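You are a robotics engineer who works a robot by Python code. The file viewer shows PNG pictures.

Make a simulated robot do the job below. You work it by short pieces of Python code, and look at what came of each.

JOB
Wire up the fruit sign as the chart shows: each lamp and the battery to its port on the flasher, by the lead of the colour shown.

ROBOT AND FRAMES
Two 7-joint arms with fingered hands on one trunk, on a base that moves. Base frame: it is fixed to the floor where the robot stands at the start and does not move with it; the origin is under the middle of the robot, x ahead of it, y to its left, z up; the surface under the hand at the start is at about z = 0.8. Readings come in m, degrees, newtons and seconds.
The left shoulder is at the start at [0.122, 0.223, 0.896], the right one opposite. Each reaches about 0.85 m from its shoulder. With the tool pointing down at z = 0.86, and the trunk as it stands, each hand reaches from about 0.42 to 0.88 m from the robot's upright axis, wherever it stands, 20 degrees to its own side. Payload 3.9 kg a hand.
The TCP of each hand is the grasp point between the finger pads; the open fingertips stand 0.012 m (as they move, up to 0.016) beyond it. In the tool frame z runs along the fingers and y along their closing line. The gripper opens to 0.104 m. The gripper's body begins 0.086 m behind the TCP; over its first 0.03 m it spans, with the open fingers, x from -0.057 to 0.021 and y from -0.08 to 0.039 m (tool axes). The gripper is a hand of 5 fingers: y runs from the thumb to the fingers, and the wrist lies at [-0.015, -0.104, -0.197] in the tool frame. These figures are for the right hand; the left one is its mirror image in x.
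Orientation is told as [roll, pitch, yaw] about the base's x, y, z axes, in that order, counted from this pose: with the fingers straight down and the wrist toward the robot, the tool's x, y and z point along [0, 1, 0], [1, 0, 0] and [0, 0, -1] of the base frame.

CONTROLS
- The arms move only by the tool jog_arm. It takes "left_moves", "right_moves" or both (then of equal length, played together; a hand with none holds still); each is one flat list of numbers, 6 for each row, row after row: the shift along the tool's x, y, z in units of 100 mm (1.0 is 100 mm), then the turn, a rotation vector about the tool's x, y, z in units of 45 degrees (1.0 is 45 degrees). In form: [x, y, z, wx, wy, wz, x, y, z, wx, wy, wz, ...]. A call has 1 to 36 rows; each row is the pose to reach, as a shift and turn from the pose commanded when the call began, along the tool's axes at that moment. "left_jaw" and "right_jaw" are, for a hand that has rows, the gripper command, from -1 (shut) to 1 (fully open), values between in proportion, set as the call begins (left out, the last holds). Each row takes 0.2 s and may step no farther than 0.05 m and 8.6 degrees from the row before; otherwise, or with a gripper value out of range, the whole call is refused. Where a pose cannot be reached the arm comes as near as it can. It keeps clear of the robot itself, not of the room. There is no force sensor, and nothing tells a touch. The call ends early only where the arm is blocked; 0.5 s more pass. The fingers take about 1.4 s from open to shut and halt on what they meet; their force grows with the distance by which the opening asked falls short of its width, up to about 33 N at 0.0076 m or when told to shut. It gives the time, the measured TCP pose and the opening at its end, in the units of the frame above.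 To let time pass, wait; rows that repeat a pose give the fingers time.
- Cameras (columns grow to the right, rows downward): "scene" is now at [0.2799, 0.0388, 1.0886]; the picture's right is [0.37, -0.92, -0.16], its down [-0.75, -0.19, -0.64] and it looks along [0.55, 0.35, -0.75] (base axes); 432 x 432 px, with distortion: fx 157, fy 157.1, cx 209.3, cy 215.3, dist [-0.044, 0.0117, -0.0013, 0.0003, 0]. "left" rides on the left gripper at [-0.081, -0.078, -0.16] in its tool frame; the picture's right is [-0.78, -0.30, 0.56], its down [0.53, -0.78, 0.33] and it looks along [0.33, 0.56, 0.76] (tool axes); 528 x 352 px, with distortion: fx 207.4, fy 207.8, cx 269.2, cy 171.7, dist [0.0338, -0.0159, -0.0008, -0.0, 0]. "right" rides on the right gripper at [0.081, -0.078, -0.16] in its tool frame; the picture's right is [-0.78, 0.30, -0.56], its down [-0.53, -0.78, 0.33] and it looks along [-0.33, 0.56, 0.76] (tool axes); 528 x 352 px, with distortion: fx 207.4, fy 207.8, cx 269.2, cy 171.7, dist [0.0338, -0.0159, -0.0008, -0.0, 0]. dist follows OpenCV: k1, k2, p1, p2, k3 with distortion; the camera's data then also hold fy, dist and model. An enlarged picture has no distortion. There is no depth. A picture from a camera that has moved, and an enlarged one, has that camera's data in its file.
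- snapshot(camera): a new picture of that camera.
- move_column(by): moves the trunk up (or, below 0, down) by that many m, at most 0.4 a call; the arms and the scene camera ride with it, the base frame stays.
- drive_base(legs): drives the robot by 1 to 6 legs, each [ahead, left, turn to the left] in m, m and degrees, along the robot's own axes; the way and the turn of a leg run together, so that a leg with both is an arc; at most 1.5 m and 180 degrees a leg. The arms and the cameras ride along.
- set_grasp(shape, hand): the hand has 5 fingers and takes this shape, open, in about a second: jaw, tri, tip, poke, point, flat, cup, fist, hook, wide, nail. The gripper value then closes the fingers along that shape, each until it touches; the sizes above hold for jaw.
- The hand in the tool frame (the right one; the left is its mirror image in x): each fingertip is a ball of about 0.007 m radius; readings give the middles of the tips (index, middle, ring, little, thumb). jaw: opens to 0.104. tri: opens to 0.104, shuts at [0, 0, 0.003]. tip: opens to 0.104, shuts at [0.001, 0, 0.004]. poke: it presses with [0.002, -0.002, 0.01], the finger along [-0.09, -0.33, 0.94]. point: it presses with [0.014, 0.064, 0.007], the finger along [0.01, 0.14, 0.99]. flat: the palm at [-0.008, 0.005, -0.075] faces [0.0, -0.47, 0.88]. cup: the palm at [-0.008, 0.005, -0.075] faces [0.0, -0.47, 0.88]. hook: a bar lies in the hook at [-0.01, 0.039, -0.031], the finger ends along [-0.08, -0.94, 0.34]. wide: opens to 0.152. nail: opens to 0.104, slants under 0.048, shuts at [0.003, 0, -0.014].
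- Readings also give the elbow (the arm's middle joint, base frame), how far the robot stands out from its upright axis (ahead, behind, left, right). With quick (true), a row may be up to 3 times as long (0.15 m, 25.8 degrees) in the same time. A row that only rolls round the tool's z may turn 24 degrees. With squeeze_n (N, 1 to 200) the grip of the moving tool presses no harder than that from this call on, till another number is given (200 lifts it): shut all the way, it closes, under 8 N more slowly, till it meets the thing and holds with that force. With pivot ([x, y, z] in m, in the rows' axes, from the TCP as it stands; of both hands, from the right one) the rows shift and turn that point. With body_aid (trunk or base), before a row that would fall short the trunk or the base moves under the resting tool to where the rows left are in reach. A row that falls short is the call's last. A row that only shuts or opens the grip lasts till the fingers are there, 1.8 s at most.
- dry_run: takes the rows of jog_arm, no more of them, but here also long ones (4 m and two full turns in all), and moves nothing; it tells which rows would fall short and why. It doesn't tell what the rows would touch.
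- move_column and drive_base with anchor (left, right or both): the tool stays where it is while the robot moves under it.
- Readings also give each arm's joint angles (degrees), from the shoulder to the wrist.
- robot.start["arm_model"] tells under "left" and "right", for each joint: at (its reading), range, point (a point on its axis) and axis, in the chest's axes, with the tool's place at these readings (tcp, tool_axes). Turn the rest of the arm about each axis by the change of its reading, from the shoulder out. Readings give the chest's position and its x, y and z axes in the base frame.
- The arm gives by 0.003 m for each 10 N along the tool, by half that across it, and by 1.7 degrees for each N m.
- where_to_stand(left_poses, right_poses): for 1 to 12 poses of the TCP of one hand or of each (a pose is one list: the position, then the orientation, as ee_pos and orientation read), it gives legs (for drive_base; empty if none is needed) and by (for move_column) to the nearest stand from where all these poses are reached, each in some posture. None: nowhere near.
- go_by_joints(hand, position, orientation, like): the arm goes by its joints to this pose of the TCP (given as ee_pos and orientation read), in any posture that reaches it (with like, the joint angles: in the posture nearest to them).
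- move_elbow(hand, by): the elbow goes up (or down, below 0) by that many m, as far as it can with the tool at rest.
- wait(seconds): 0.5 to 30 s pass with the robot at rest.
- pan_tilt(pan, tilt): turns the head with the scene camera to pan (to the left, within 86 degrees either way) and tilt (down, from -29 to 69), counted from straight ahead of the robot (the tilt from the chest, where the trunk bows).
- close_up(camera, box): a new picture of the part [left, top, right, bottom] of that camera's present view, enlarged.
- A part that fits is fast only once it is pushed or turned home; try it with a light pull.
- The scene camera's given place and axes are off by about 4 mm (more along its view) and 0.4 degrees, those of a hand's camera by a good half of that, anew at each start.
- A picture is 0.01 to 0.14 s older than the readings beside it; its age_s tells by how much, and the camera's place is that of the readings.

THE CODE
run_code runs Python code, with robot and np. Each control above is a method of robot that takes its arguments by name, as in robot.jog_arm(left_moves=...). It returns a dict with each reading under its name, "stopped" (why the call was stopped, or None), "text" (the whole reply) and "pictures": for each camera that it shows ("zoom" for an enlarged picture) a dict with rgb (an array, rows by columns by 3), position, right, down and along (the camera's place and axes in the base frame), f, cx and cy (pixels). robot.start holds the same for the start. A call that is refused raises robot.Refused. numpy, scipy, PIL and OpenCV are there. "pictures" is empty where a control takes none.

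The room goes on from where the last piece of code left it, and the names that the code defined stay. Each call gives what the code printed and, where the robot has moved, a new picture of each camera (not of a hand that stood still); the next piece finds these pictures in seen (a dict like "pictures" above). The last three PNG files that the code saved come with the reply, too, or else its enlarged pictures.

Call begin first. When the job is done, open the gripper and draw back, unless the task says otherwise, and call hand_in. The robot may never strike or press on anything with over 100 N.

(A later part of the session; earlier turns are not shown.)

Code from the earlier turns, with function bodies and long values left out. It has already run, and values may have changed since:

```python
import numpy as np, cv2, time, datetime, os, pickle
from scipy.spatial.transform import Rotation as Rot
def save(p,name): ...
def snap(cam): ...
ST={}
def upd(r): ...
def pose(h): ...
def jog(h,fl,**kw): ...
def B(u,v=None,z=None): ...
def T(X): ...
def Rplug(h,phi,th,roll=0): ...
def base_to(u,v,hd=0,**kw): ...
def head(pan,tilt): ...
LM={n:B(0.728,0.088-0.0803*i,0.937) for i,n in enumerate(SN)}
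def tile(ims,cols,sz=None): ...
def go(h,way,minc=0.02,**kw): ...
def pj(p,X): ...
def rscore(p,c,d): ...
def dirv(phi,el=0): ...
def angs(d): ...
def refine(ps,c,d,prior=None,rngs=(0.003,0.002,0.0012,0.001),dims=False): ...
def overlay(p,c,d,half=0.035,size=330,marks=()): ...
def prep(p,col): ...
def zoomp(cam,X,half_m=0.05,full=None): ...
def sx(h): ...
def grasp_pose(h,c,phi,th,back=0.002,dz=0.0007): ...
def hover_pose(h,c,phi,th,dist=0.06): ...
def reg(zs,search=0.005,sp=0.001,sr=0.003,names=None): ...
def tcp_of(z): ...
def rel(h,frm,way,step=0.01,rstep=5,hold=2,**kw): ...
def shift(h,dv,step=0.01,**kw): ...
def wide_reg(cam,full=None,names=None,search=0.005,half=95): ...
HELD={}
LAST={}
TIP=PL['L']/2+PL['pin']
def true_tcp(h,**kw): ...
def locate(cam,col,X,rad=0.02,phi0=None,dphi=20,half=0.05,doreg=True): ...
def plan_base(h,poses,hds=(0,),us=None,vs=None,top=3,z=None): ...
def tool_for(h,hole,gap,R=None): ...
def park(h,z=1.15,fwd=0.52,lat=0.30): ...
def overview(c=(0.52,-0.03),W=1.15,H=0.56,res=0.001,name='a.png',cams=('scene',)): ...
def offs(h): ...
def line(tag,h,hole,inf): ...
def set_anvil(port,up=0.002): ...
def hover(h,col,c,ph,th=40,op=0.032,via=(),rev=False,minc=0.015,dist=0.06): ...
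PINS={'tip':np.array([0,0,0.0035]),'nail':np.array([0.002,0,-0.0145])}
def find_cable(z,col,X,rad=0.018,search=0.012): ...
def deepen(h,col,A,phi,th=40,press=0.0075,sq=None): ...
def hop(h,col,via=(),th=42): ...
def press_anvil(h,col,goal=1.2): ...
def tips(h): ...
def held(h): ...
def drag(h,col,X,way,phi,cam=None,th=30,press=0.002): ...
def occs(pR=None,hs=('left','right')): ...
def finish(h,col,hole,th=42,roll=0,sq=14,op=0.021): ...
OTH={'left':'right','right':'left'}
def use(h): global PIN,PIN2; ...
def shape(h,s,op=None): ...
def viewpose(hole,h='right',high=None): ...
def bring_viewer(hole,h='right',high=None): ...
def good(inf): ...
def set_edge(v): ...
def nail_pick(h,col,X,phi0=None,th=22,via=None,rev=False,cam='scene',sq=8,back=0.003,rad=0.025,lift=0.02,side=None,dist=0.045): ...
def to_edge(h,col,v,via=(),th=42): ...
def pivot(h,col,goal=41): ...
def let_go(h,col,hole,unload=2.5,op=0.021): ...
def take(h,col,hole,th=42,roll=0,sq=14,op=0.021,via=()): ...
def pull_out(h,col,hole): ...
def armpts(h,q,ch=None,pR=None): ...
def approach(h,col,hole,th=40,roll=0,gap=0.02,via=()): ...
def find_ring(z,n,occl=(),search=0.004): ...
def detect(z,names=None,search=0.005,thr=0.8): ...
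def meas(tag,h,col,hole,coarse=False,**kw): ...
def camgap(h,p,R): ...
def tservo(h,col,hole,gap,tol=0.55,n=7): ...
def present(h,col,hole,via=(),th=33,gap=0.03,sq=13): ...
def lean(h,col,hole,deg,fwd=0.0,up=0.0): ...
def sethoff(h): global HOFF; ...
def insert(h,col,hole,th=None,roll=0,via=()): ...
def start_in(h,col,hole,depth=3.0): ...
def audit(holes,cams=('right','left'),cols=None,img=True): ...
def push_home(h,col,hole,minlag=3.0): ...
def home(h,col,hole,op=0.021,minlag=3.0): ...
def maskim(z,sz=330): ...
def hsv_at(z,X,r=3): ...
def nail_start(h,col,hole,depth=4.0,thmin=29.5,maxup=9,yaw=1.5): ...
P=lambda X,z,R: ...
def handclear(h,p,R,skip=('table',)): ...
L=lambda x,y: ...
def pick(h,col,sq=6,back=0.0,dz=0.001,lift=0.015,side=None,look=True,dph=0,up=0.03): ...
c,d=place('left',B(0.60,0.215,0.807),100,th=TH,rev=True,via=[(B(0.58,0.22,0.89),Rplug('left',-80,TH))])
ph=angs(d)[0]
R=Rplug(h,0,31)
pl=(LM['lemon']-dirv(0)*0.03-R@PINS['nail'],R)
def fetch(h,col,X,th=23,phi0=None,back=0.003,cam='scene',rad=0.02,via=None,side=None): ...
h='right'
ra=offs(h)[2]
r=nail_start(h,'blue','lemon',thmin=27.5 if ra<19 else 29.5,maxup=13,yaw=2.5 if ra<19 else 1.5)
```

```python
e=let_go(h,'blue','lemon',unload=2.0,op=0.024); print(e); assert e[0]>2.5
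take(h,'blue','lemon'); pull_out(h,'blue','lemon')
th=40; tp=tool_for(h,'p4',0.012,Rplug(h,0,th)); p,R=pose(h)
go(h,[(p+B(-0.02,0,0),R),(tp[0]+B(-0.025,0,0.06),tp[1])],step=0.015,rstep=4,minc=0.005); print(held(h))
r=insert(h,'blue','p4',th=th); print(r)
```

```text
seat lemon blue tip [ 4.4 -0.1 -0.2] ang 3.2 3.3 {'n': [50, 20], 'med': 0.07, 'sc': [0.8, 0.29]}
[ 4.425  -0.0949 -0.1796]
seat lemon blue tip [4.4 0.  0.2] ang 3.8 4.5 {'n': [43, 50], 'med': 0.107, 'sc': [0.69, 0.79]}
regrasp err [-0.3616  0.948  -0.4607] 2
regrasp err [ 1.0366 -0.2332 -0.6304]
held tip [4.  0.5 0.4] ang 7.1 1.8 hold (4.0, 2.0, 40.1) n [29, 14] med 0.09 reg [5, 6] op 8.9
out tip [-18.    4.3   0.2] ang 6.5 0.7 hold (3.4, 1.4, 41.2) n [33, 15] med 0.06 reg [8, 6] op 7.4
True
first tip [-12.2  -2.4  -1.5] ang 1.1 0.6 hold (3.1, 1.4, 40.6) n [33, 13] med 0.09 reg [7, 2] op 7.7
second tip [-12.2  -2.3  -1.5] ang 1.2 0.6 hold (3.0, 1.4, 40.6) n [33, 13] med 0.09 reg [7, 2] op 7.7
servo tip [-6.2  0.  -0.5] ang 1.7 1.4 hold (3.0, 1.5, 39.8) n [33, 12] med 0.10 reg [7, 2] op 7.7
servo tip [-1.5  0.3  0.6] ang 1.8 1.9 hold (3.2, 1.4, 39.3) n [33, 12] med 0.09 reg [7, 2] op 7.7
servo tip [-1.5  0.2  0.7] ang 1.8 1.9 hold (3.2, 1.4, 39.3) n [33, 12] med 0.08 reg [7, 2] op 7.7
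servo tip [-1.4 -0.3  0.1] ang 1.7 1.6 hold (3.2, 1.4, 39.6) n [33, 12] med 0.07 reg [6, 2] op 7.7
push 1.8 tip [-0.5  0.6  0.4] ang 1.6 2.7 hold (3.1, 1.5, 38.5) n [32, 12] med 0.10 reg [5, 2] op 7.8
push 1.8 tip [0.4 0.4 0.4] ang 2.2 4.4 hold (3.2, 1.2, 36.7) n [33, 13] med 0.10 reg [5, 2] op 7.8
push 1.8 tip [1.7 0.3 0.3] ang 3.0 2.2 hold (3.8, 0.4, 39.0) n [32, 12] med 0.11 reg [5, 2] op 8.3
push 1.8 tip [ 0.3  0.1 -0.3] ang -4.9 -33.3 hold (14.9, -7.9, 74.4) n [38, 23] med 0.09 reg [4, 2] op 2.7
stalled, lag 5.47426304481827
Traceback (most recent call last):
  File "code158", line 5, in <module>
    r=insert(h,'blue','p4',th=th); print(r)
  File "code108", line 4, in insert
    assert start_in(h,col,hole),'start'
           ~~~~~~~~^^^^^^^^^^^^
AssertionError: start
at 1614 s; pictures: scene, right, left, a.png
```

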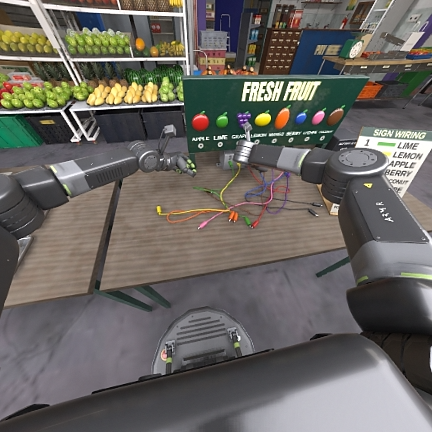

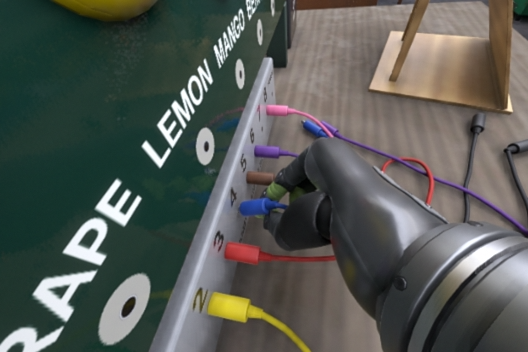

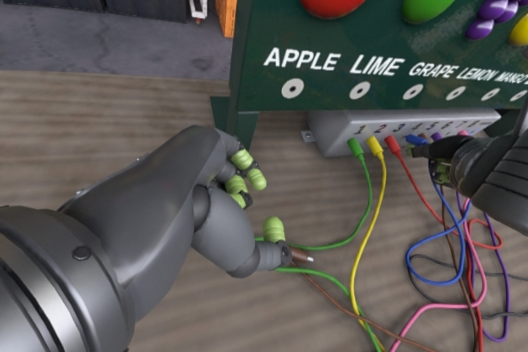

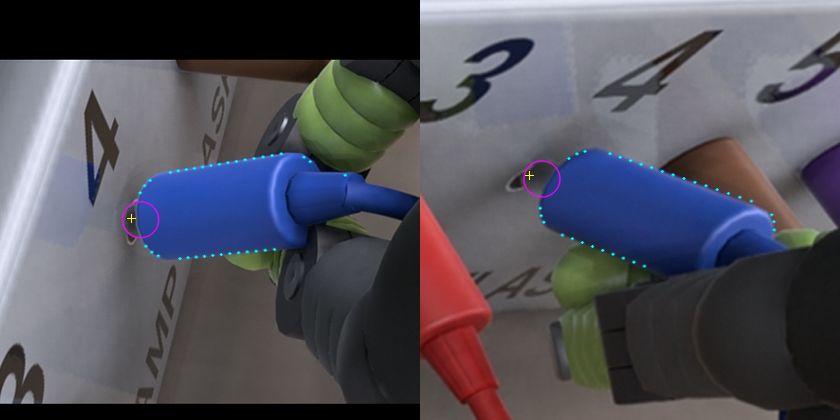

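```python
print(tips(h))
jog(h,[0]*6*5,jaw=0.0112/0.052-1,squeeze_n=4); print(ST[h+'_opening'],tips(h))
try: meas('cradle',h,'blue','p4',coarse=True)
except RuntimeError as e: print(e)
```

```text
[ 5.9 -0.2  2.  -4.   0.9 -0.8]
0.012 [  1.1  13.4   3.3   0.6 -13.2   3.1]
cradle tip [ 0.9  0.  -0.1] ang 10.7 -25.6 hold (12.5, -5.2, 68.0) n [44, 15] med 0.06 reg [4, 2] op 12.0
at 1616 s; pictures: scene, right, a.png
```

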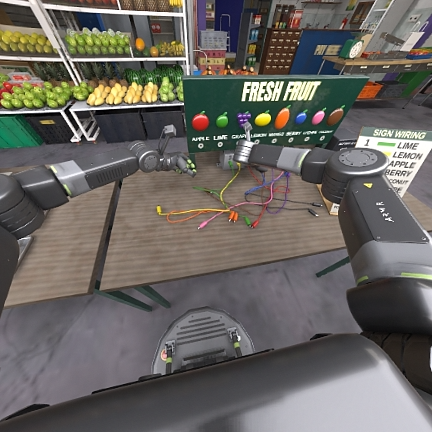

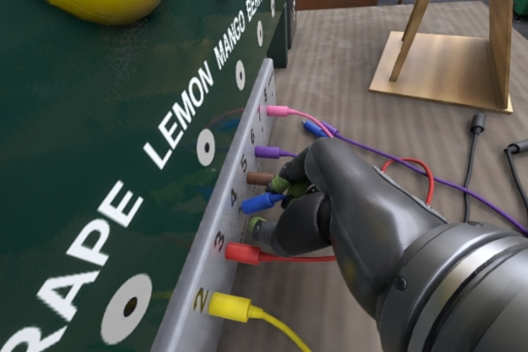

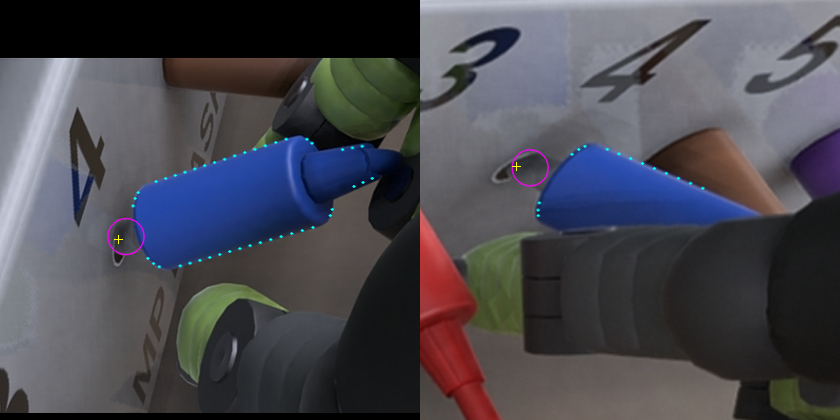

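```python
c=LAST['c']; ims=[zoomp(cam,c-dirv(0)*0.02,0.06)['rgb'] for cam in('right','left')]; save(tile(ims,2),'a.png')
p,R=pose(h); print([T(p+R@t).round(4) for t in np.array(ST['right_fingertips'])]); print(T(c),T(c-LAST['d']*0.0245),T(c+LAST['d']*TIP))
```

```text
[array([ 0.7085, -0.1744,  0.8406]), array([ 0.6714, -0.1531,  0.8689]), array([ 0.6537, -0.147 ,  0.8677]), array([ 0.6407, -0.1451,  0.8649]), array([ 0.7112, -0.1479,  0.8405])]
[ 0.7115 -0.1626  0.8555] [ 0.6898 -0.1668  0.8661] [ 0.7319 -0.1588  0.8456]
at 1616 s; pictures: a.png
```

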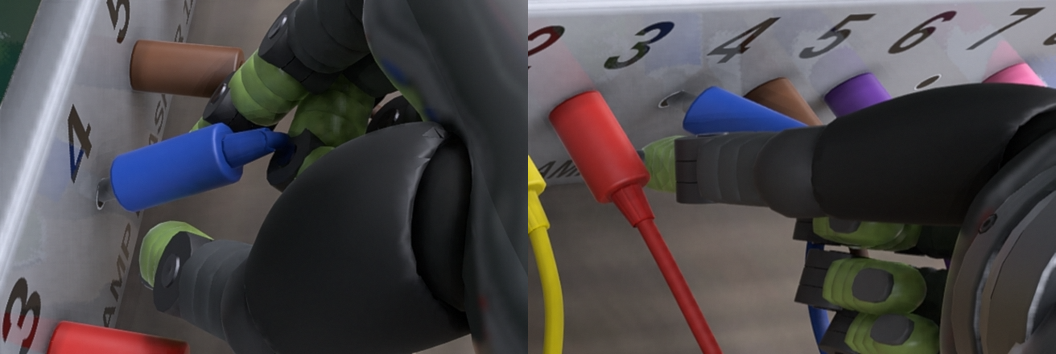

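```python
def stay(h):
    """the plug stands still in the room: re-express it in the moved tool"""
    p,R=pose(h); HELD[h]=(R.T@(LAST['c']-p),R.T@LAST['d'])
def free_meas(tag,h,col,hole):
    zs=[];c,d=LAST['c'],LAST['d']
    for cam in (h,OTH[h]):
        full=snap(cam); z=zoomp(cam,c,0.04,full); w=wide_reg(cam,full); zz,inf=reg([z,w] if w else [z]); zs.append(prep(zz[0],col))
    cur=tcp_of(zs[0]); tp=c+d*TIP; y0,p0=angs(d)
    for z in zs: z['occ']=occs(cur,(h,))
    best=max(((sum(rscore(z,tp-dirv(y0+a,p0+b)*TIP,dirv(y0+a,p0+b)) for z in zs),a,b) for a in range(-16,17,4) for b in range(-16,33,4)))
    d=dirv(y0+best[1],p0+best[2]); c,d,inf=refine(zs,tp-d*TIP,d); inf['reg']=[(0,0)]*2
    HELD[h]=(cur[1].T@(c-cur[0]),cur[1].T@d); LAST.update(c=c,d=d,cur=cur,zs=zs); line(tag,h,hole,inf); print('   y',HELD[h][0][1]*1000)
    save(tile([overlay(z,c,d,size=420,half=0.032,marks=[LM[hole]]) for z in zs],2),'a.png')
shift(h,B(-0.003,-0.001,0.005),0.002); free_meas('up',h,'blue','p4')
```

```text
up tip [-0.1  0.1  0.4] ang 10.3 -33.8 hold (12.2, -3.8, 76.3) n [42, 17] med 0.08 reg [0, 0] op 12.0
   y 0.31684748735044654
at 1617 s; pictures: scene, right, a.png
```

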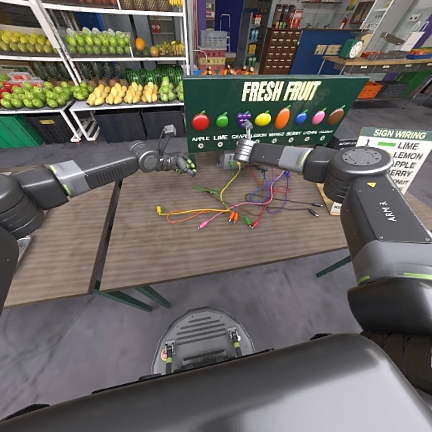

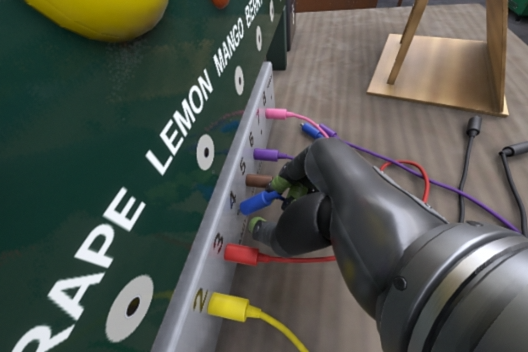

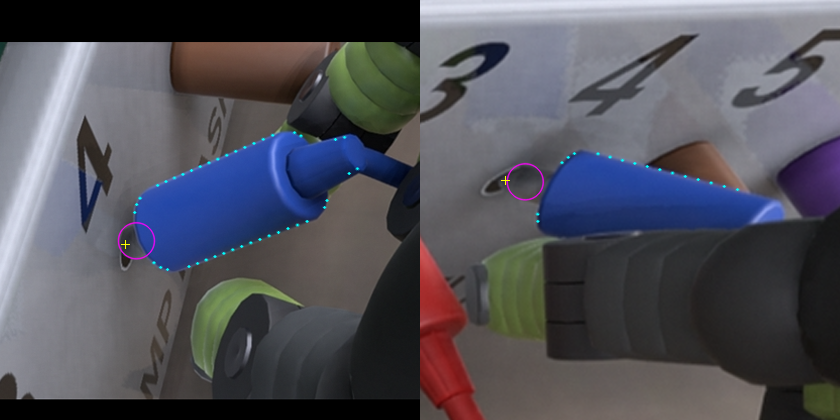

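```python
def turn_about(h,piv,deg,dv):
    p,R=pose(h); Rr=Rot.from_rotvec(B(0,-1,0)*np.radians(deg)).as_matrix()
    return rel(h,(p,R),[(piv+Rr@(p-piv)+dv,Rr@R)],step=0.002,rstep=2)
p,R=pose(h); turn_about(h,p,10,B(0.0015,-0.001,-0.004)); free_meas('lean',h,'blue','p4')
```

```text
lean tip [-0.2  0.2  0.2] ang 20.4 -24.3 hold (11.2, -5.9, 78.5) n [42, 21] med 0.11 reg [0, 0] op 12.0
   y 3.3855790528192573
at 1619 s; pictures: scene, right, a.png
```

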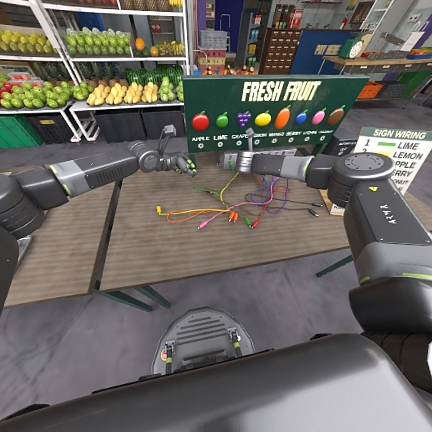

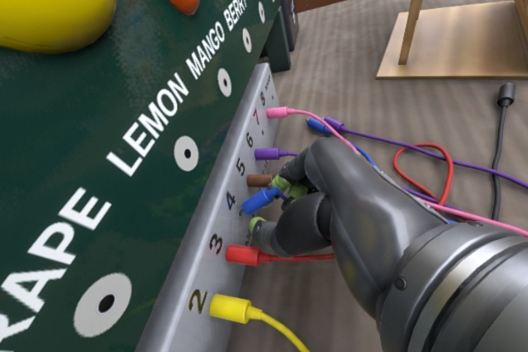

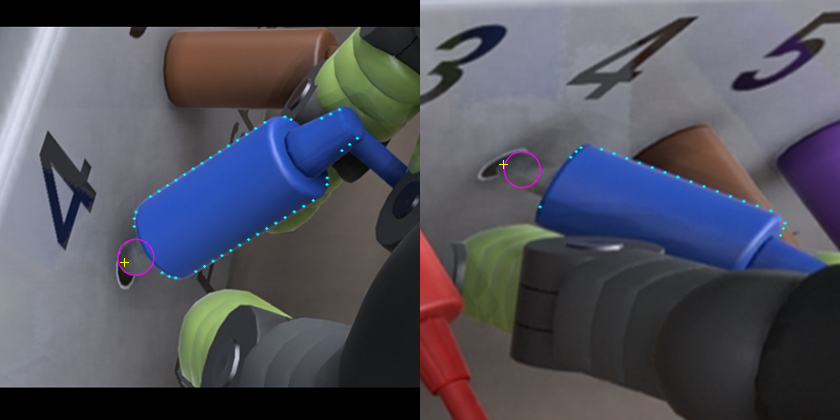

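```python
shift(h,B(0.0,0.001,-0.009),0.002); free_meas('down',h,'blue','p4')
```

```text
down tip [-0.4  0.4  0.2] ang 20.6 -13.7 hold (16.1, -6.4, 67.0) n [44, 27] med 0.12 reg [0, 0] op 12.0
   y 4.210299130019857
at 1620 s; pictures: scene, right, a.png
```

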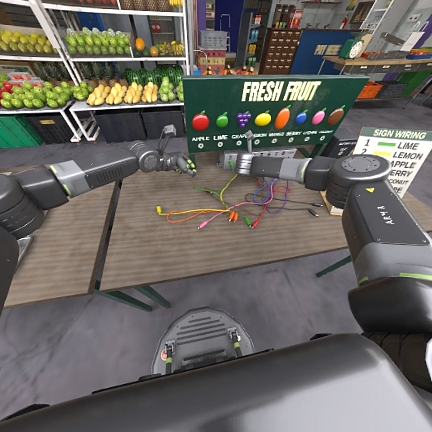

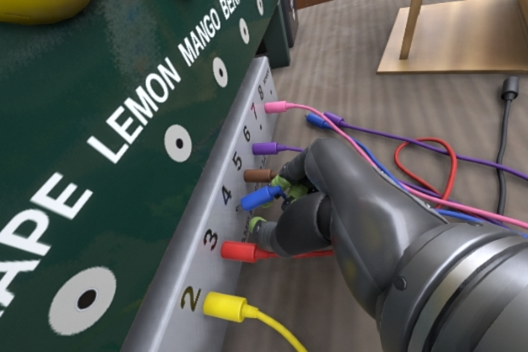

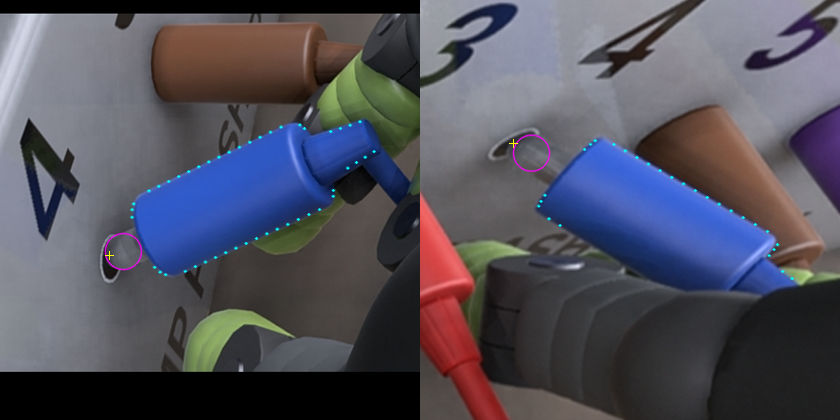

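```python
shift(h,B(-0.002,-0.005,0.0),0.002); free_meas('right',h,'blue','p4')
```

```text
right tip [-0.3 -0.1 -0.1] ang 25.2 -12.5 hold (16.2, -3.0, 66.5) n [45, 31] med 0.11 reg [0, 0] op 11.9
   y 1.2525591119971664
at 1621 s; pictures: scene, right, a.png
```

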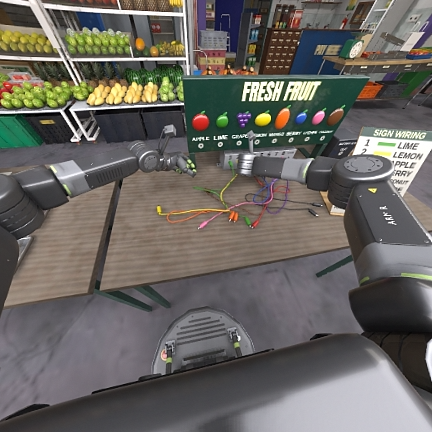

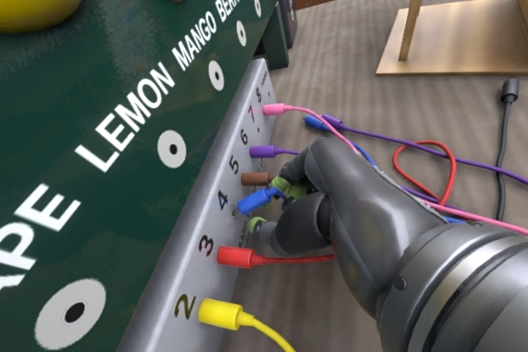

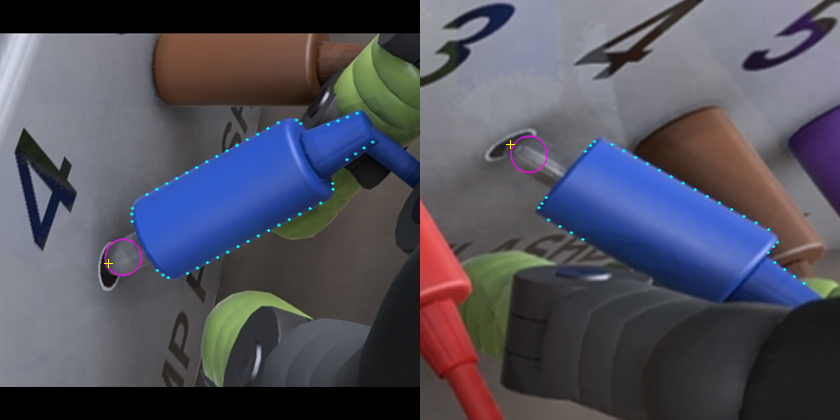

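```python
shift(h,B(-0.005,0.003,0.004),0.002); 
ims=[zoomp(cam,LAST['c'],0.05)['rgb'] for cam in('right','left')]
try: free_meas('back',h,'blue','p4')
except Exception as e: print(e)
save(tile(ims,2),'b.png')
```

```text
back tip [-0.5 -0.  -0.2] ang 19.2 -15.8 hold (14.8, -0.6, 69.0) n [45, 32] med 0.12 reg [0, 0] op 11.9
   y 2.293788822680713
at 1623 s; pictures: scene, right, a.png, b.png
```

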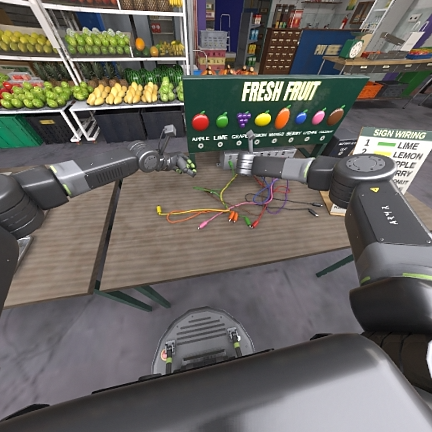

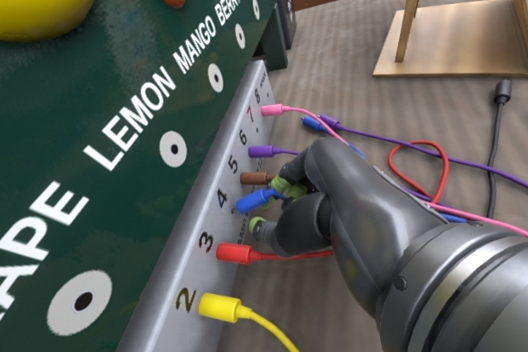

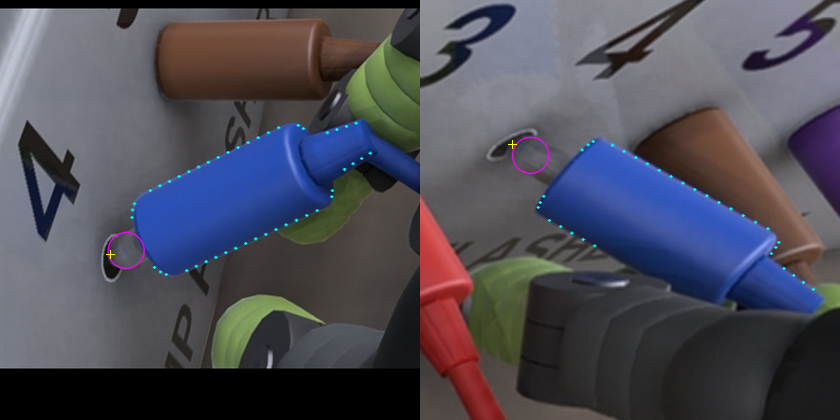

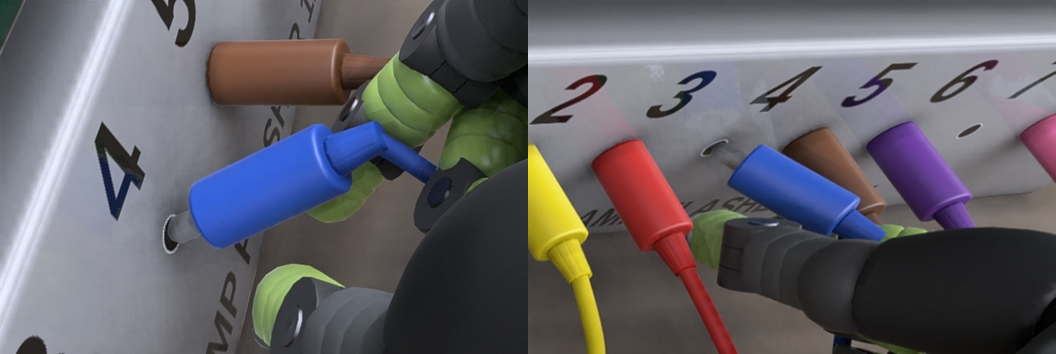

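```python
jog(h,[0]*6*5,jaw=0.024/0.052-1)
ims=[zoomp(cam,LAST['c'],0.05)['rgb'] for cam in('right','left')]
try: free_meas('wide',h,'blue','p4')
except Exception as e: print(e)
save(tile(ims,2),'a.png')
```

```text
wide tip [-0.5 -0.1 -0.1] ang 25.7 -11.9 hold (13.6, -0.9, 65.9) n [45, 34] med 0.10 reg [0, 0] op 23.2
   y 5.167148132527738
at 1624 s; pictures: scene, right, a.png
```

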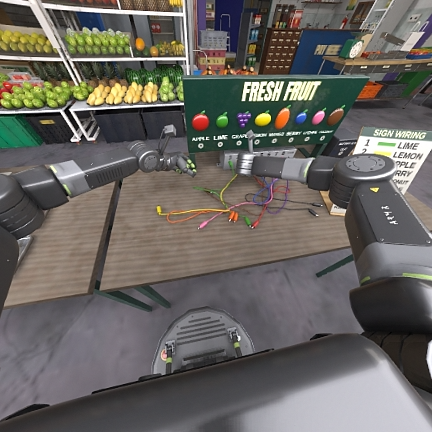

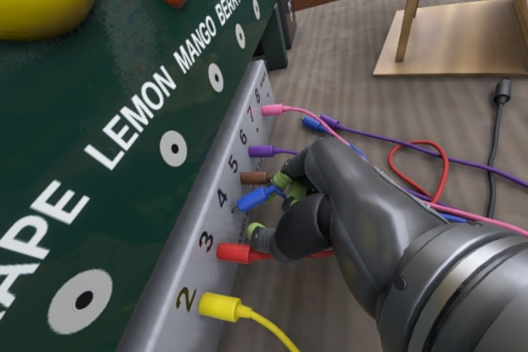

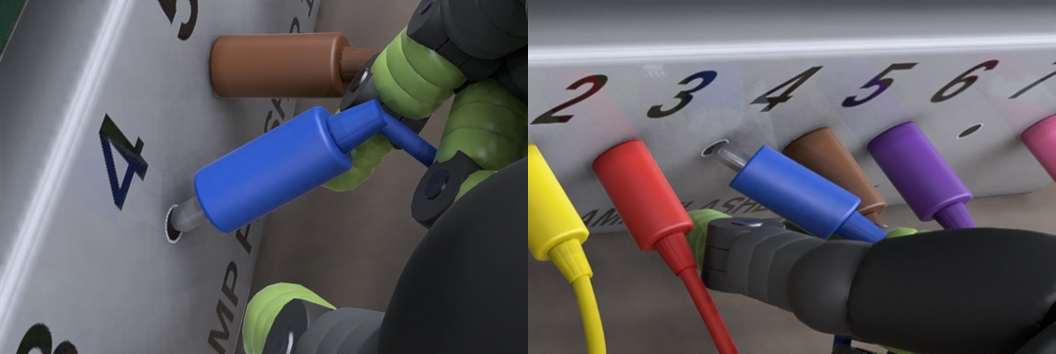

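```python
shift(h,B(-0.011,-0.001,0.010),0.002)
ims=[zoomp(cam,LAST['c'],0.05)['rgb'] for cam in('right','left')]
try: free_meas('slide',h,'blue','p4')
except Exception as e: print(e)
save(tile(ims,2),'a.png')
```

```text
slide tip [-25.3  31.4 -16.1] ang 65.7 -34.0 hold (-0.3, 19.6, 62.2) n [0, 0] med 9.00 reg [0, 0] op 23.7
   y -21.05376098351697
at 1626 s; pictures: scene, right, a.png
```

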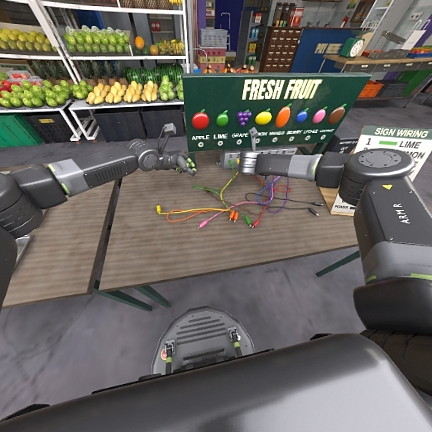

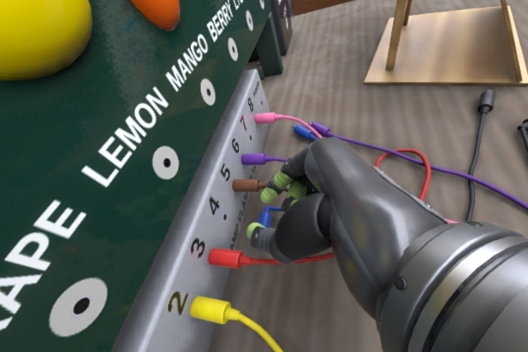

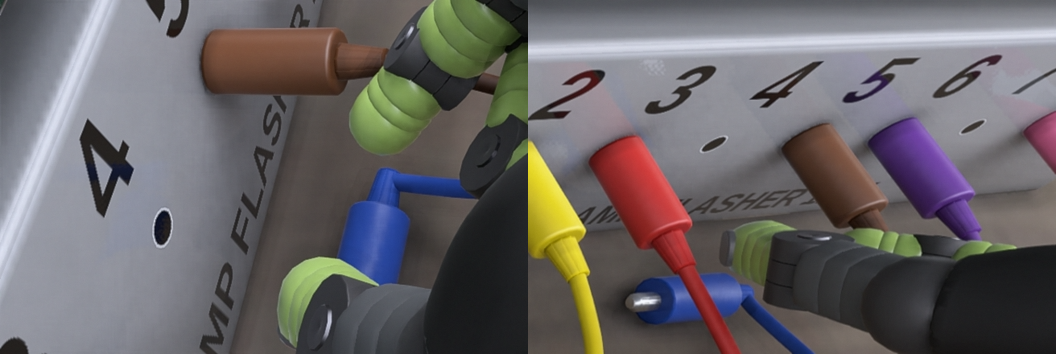

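```python
p,R=pose(h); go(h,[(p+B(-0.01,0,0.04),R),(p+B(-0.06,0,0.10),Rplug(h,0,42))],step=0.015,minc=0.0); park('right'); park('left',z=1.17)
base_to(-0.02,0.05,0); head(-12,45)
overview(c=(0.57,-0.13),W=0.6,H=0.42,res=0.0006);
```

```text
at 1639 s; pictures: scene, right, left, a.png
```

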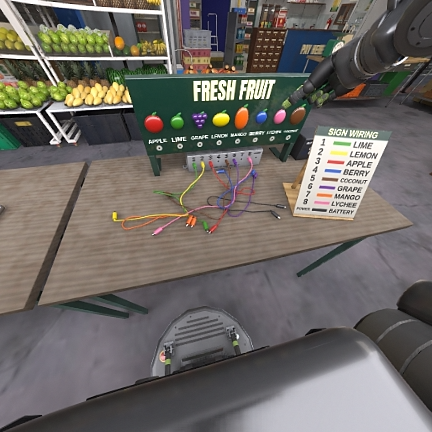

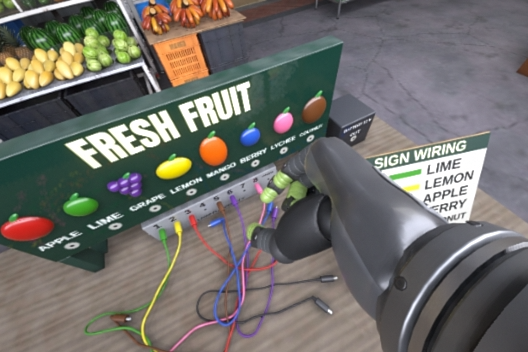

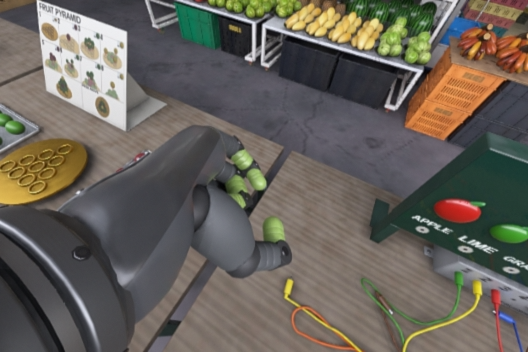

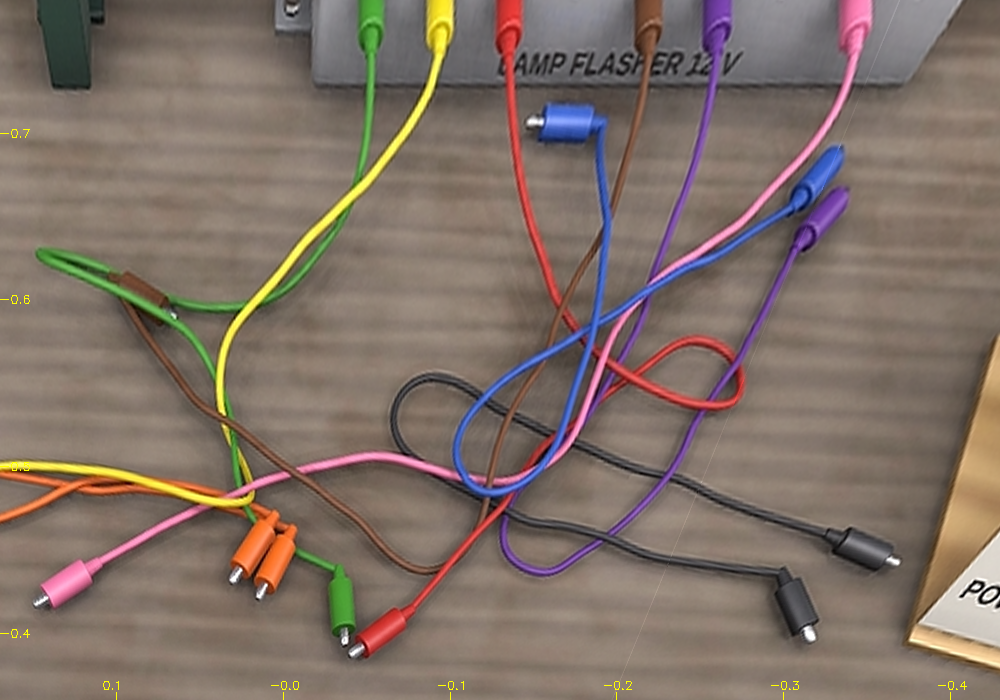

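```python
h='left'; R=Rplug(h,-55,32); ps=[P(B(0.675,-0.172,0),0.87,R),P(B(0.675,-0.192,0),0.808,R),P(B(0.595,-0.166,0),0.808,R)]
b=plan_base(h,ps,us=[-0.02],vs=[-0.4,-0.3,-0.2,-0.1]); print([handclear(h,*p) for p in ps])
base_to(*b); head(10,45); shape(h,'tip'); jog(h,[0]*6*6,jaw=-1,squeeze_n=5)
go(h,[(B(0.58,-0.08,1.0),R),P(B(0.665,-0.165,0),0.875,R)],minc=0.01); upd(robot.wait(seconds=0.5))
full=snap(h); z=zoomp(h,B(0.675,-0.185,0.81),0.07,full); w=wide_reg(h,full); z=reg([z,w])[0][0]
r=find_cable(z,'blue',B(0.675,-0.192,0.803),rad=0.012,search=0.012); print(T(r[0]),angs(r[1]),r[2:])
im=z['rgb'].copy(); cv2.drawMarker(im,tuple(pj(z,r[0]).astype(int).tolist()),(255,255,0),cv2.MARKER_CROSS,10,1); save(im,'a.png')
```

```text
base (np.float64(2.27), (-0.02, -0.2, 0.0), 31, (0.09, 'upper', 'table'), array([ 95.,  19., -93.,  76.,  45., -64., 116.]))
  base (np.float64(2.25), (-0.02, -0.1, 0.0), 21, (0.09, 'upper', 'table'), array([ 96.,   2., -94.,  63.,  45., -65., 118.]))
  base (np.float64(2.22), (-0.02, -0.3, 0.0), 36, (0.104, 'upper', 'table'), array([ 95.,  33., -92.,  83.,  47., -59., 109.]))
[(0.047, 'palm', 'lamps'), (0.056, 'palm', 'lamps'), (0.127, 'palm', 'lamps')]
[ 0.6771 -0.1829  0.8023] (np.float64(167.1103591993414), np.float64(0.0)) (np.float64(0.004291886909002956), np.float64(0.01671224708658998))
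at 1654 s; pictures: scene, right, left, a.png
```

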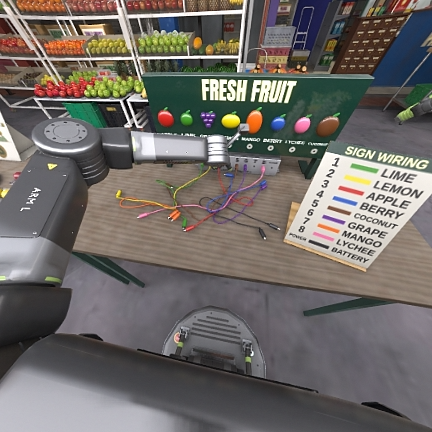

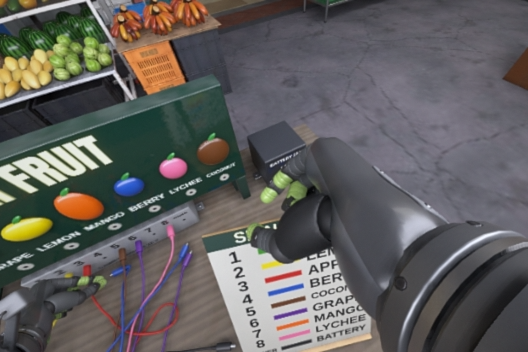

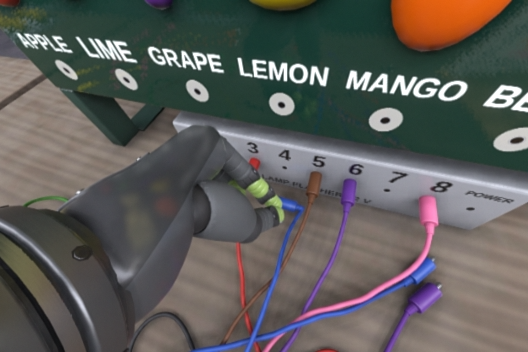

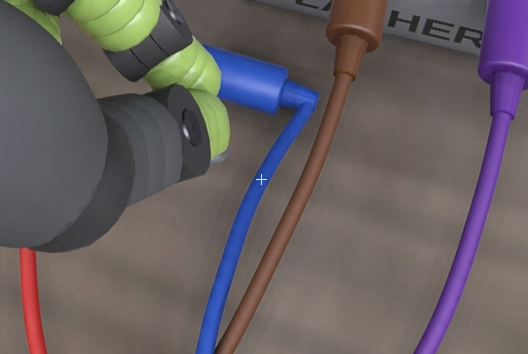

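```python
R=Rplug(h,-35,32); A=B(0.672,-0.184,0); cur=tcp_of(z)
rel(h,cur,[P(A+B(0,0.004,0),0.85,R),P(A+B(0,0.002,0),0.832,R)],step=0.008)
z1=zoomp(h,B(0.675,-0.185,0.81),0.05); cur,inf=true_tcp(h)
rel(h,cur,[P(A,0.822,R),P(A,0.8085,R)],step=0.003)
z2=zoomp(h,B(0.675,-0.185,0.81),0.05); save(tile([z1['rgb'],z2['rgb']],2),'a.png')
```

```text
at 1659 s; pictures: scene, left, a.png
```

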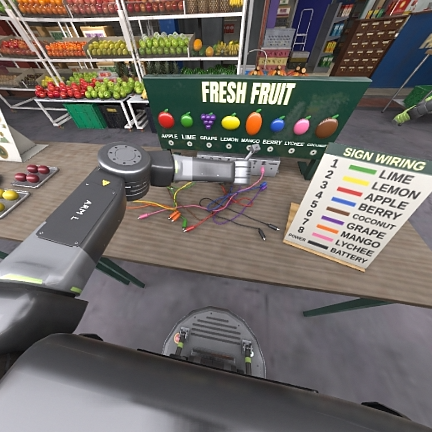

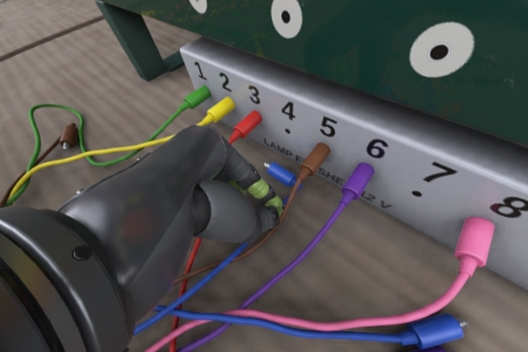

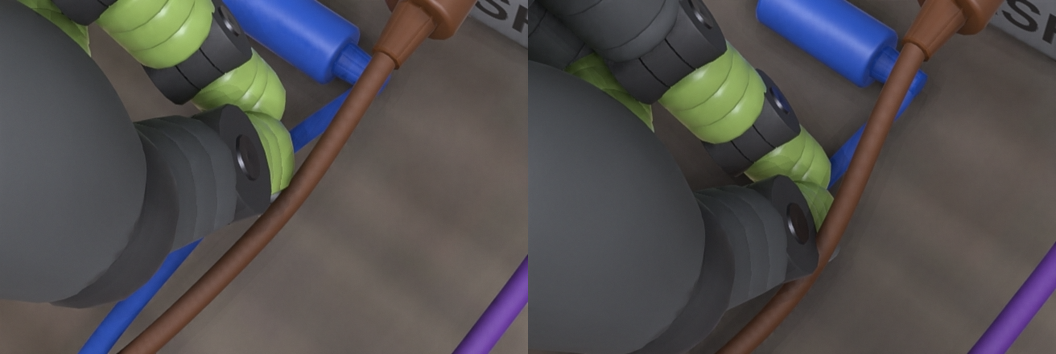

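```python
rel(h,P(A,0.8085,R),[P(B(0.645,-0.168,0),0.8082,R),P(B(0.592,-0.156,0),0.8082,R)],step=0.007); shift(h,[0,0,0.05],0.012)
shift(h,B(-0.03,0.12,0.12),0.03)
overview(c=(0.60,-0.17),W=0.44,H=0.32,res=0.0005);
```

```text
at 1666 s; pictures: scene, left, a.png
```

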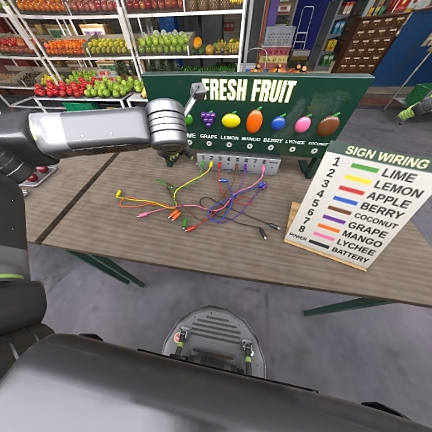

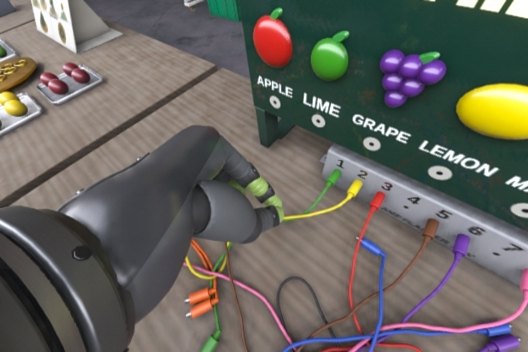

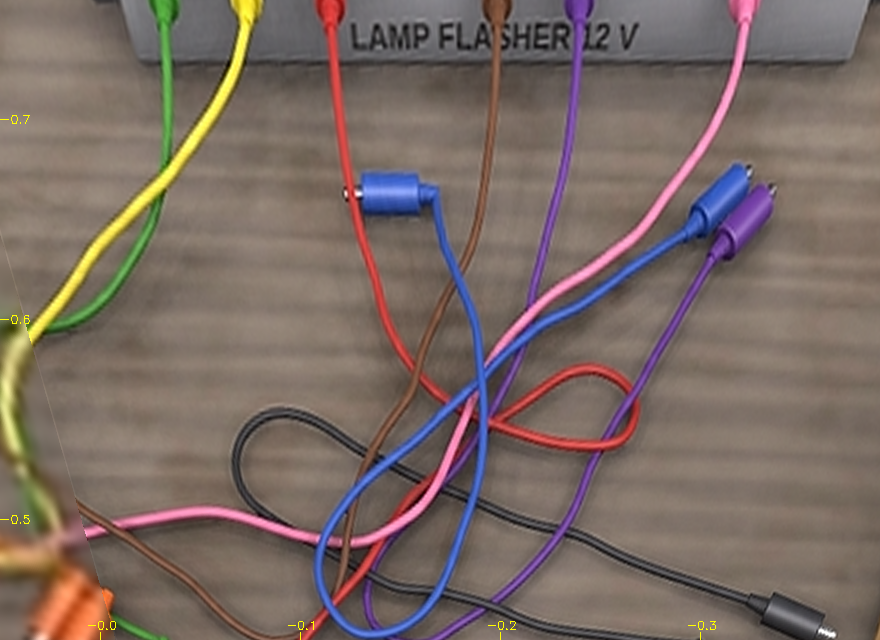

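```python
park('left',z=1.17); h='right'; c,d,z,inf=locate('scene','blue',B(0.663,-0.145,0.807),0.015,doreg=False); ph=angs(d)[0]; PIN=PINS['nail']*sx(h)
b=plan_base(h,[hover_pose(h,c,ph,23),grasp_pose(h,c,ph,23)],us=[-0.02],vs=[0.0,0.1,0.15,0.2],top=5); print(handclear(h,*grasp_pose(h,c,ph,23)))
base_to(-0.02,0.15,0); head(-15,45); shape(h,'nail',0.028)
hover(h,'blue',c,ph,th=23,dist=0.05,minc=0.008,op=0.028,via=[(c+B(-0.06,0,0.16),Rplug(h,60,23))])
```

```text
locate scene blue [ 0.6607 -0.1456] 90.0 {'n': [47], 'med': 0.131, 'sc': [0.74], 'blob': 1, 'reg': 0}
  base (np.float64(2.01), (-0.02, 0.1, 0.0), 21, (0.061, 'fore', 'chart'), array([  96.,   51.,  -97.,   75.,  -86.,   40., -149.]))
  base (np.float64(1.74), (-0.02, 0.0, 0.0), 30, (0.042, 'fore', 'chart'), array([ 100.,   42., -102.,   80.,  -99.,   38., -127.]))
  base (np.float64(1.63), (-0.02, 0.15, 0.0), 9, (0.074, 'fore', 'chart'), array([  94.,   54.,  -92.,   70.,  -80.,   42., -160.]))
  base (np.float64(1.61), (-0.017, -0.192, -0.9), 23, (0.023, 'fore', 'chart'), array([ 100.,   16., -104.,   72., -111.,   43., -103.]))
(0.046, 'palm', 'flasher')
locate right blue [ 0.6601 -0.146 ] 89.7 {'n': [48], 'med': 0.089, 'sc': [0.76], 'blob': 1, 'reg': 4}
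at 1681 s; pictures: scene, right, left, a.png
```

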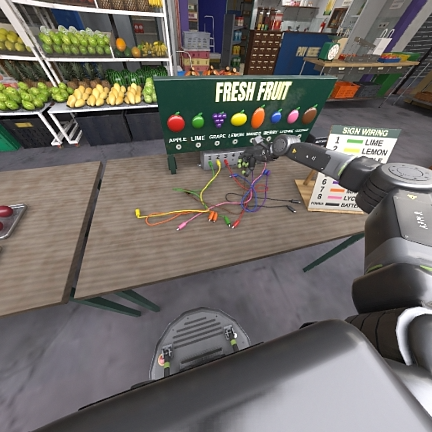

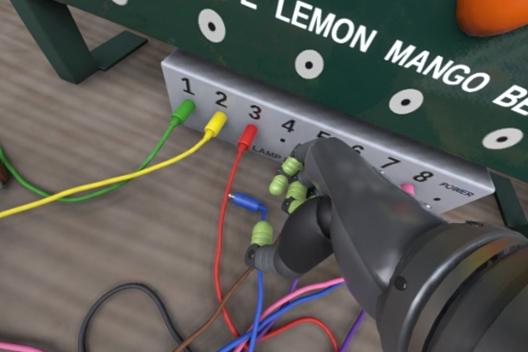

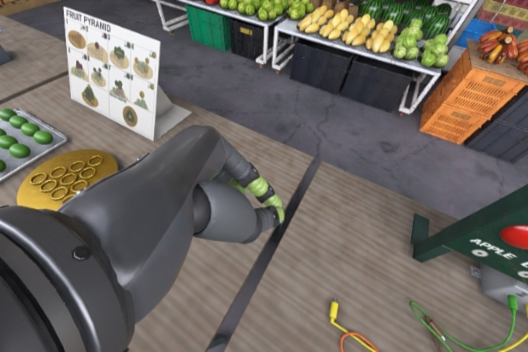

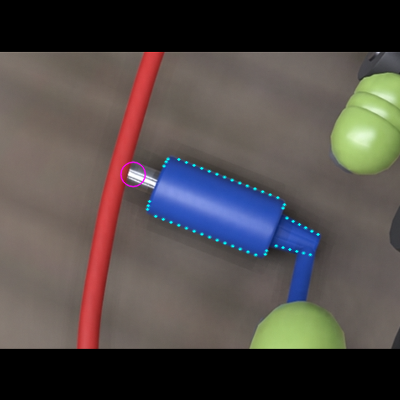

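```python
ok=pick(h,'blue',sq=8,dz=0.0003,back=0.003,lift=0.004); jog(h,[0]*18,jaw=-1,squeeze_n=12); print(held(h)); assert held(h)
p,R=pose(h); go(h,[(p+B(-0.004,-0.01,0.004),R),(p+B(-0.02,-0.012,0.05),R)],step=0.008,minc=0.0)
present(h,'blue','lemon',via=[(B(0.60,-0.14,0.94),Rplug(h,50,28)),(B(0.60,-0.14,0.97),Rplug(h,5,33))])
ra=offs(h)[2]; print(ra)
r=nail_start(h,'blue','lemon',thmin=27.5 if ra<19 else 29.5,maxup=13,yaw=2.5 if ra<19 else 1.0); print(r)
```

```text
locate right blue [ 0.6666 -0.1461] 89.2 {'n': [43], 'med': 0.068, 'sc': [0.63], 'blob': 1, 'reg': 4}
picked 0.0076 [  3.1  10.6 -13.1   3.1 -13.1 -15.1]
True
first tip [-32.1   0.9  -2.1] ang 5.6 9.1 hold (-2.1, 1.1, 24.1) n [27, 17] med 0.09 reg [7, 2] op 6.3
second tip [-32.4   1.3  -1.6] ang 6.6 10.7 hold (-2.1, 0.9, 22.5) n [28, 16] med 0.08 reg [7, 2] op 6.3
22.5
lean 29.5 camera gap at start 0.0289
Traceback (most recent call last):
  File "code173", line 5, in <module>
    r=nail_start(h,'blue','lemon',thmin=27.5 if ra<19 else 29.5,maxup=13,yaw=2.5 if ra<19 else 1.0); print(r)
  File "code138", line 4, in nail_start
    p=LM[hole]+B(HOFF)-dirv(0)*0.007-R@(ct+dt*TIP); cg=camgap(h,p,R); print('lean',th,'camera gap at start',round(cg,4)); assert hole in('apple','batt') or cg>0.031
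                                                                                                                                 ^^^^^^^^^^^^^^^^^^^^^^^^^^^^^^^^^^^
AssertionError
at 1703 s; pictures: scene, right, left, a.png
```

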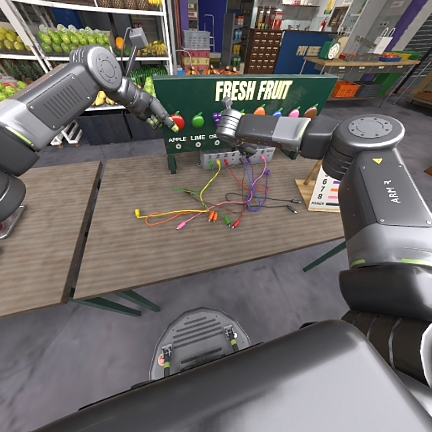

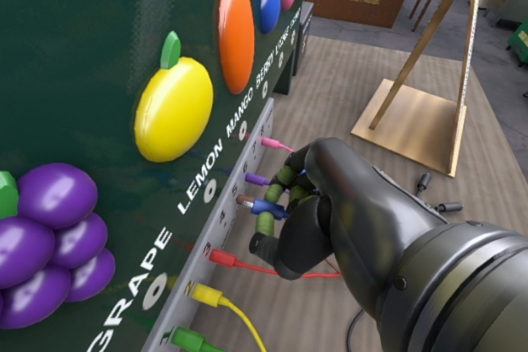

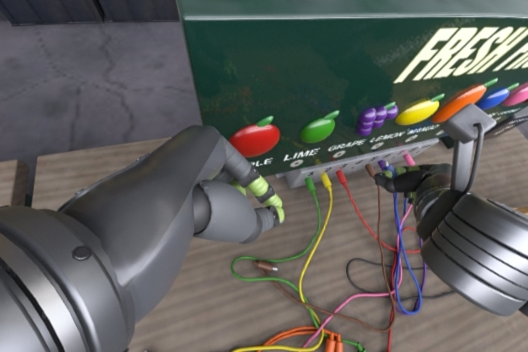

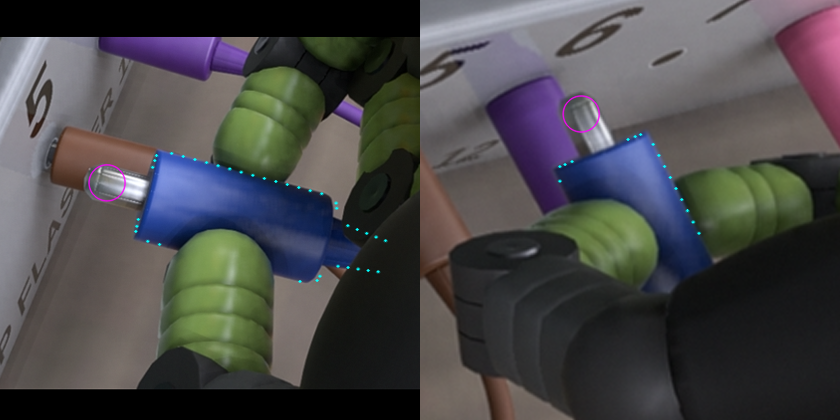

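```python
r=nail_start(h,'blue','lemon',thmin=31,maxup=13,yaw=3.5); print(r)
e=let_go(h,'blue','lemon',unload=2.0,op=0.024); print(e)
```

```text
lean 31 camera gap at start 0.0367
near tip [-6.   1.6  2. ] ang 2.7 8.3 hold (-2.4, 0.8, 22.5) n [24, 10] med 0.04 reg [4, 3] op 6.3
servo tip [-1.5  1.7  1.2] ang 3.6 10.7 hold (-3.0, 1.0, 20.0) n [29, 8] med 0.10 reg [3, 3] op 6.3
servo tip [-1.9 -1.1 -0.7] ang 3.5 10.3 hold (-3.0, 1.0, 20.5) n [30, 10] med 0.09 reg [4, 3] op 6.3
servo tip [-1.1 -1.  -0.5] ang 3.7 10.6 hold (-1.5, 1.1, 20.1) n [26, 11] med 0.07 reg [4, 3] op 6.3
servo tip [-1.  -1.2 -1.1] ang 3.6 10.5 hold (-1.7, 1.1, 20.3) n [26, 11] med 0.07 reg [4, 3] op 6.3
servo tip [-1.   0.4  0.4] ang 2.7 10.7 hold (-3.7, 0.9, 20.0) n [28, 8] med 0.05 reg [3, 3] op 6.3
servo tip [-1.2  0.8  1. ] ang 2.5 10.7 hold (-3.5, 1.0, 20.0) n [29, 8] med 0.09 reg [3, 3] op 6.3
servo tip [-1.   0.9  1.4] ang 3.8 12.8 hold (-0.8, 1.2, 17.9) n [28, 9] med 0.09 reg [2, 3] op 6.4
Traceback (most recent call last):
  File "code174", line 1, in <module>
    r=nail_start(h,'blue','lemon',thmin=31,maxup=13,yaw=3.5); print(r)
  File "code138", line 6, in nail_start
    assert tservo(h,col,hole,0.0014),'servo'
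           ~~~~~~^^^^^^^^^^^^^^^^^^^
AssertionError: servo
at 1710 s; pictures: scene, right, a.png
```

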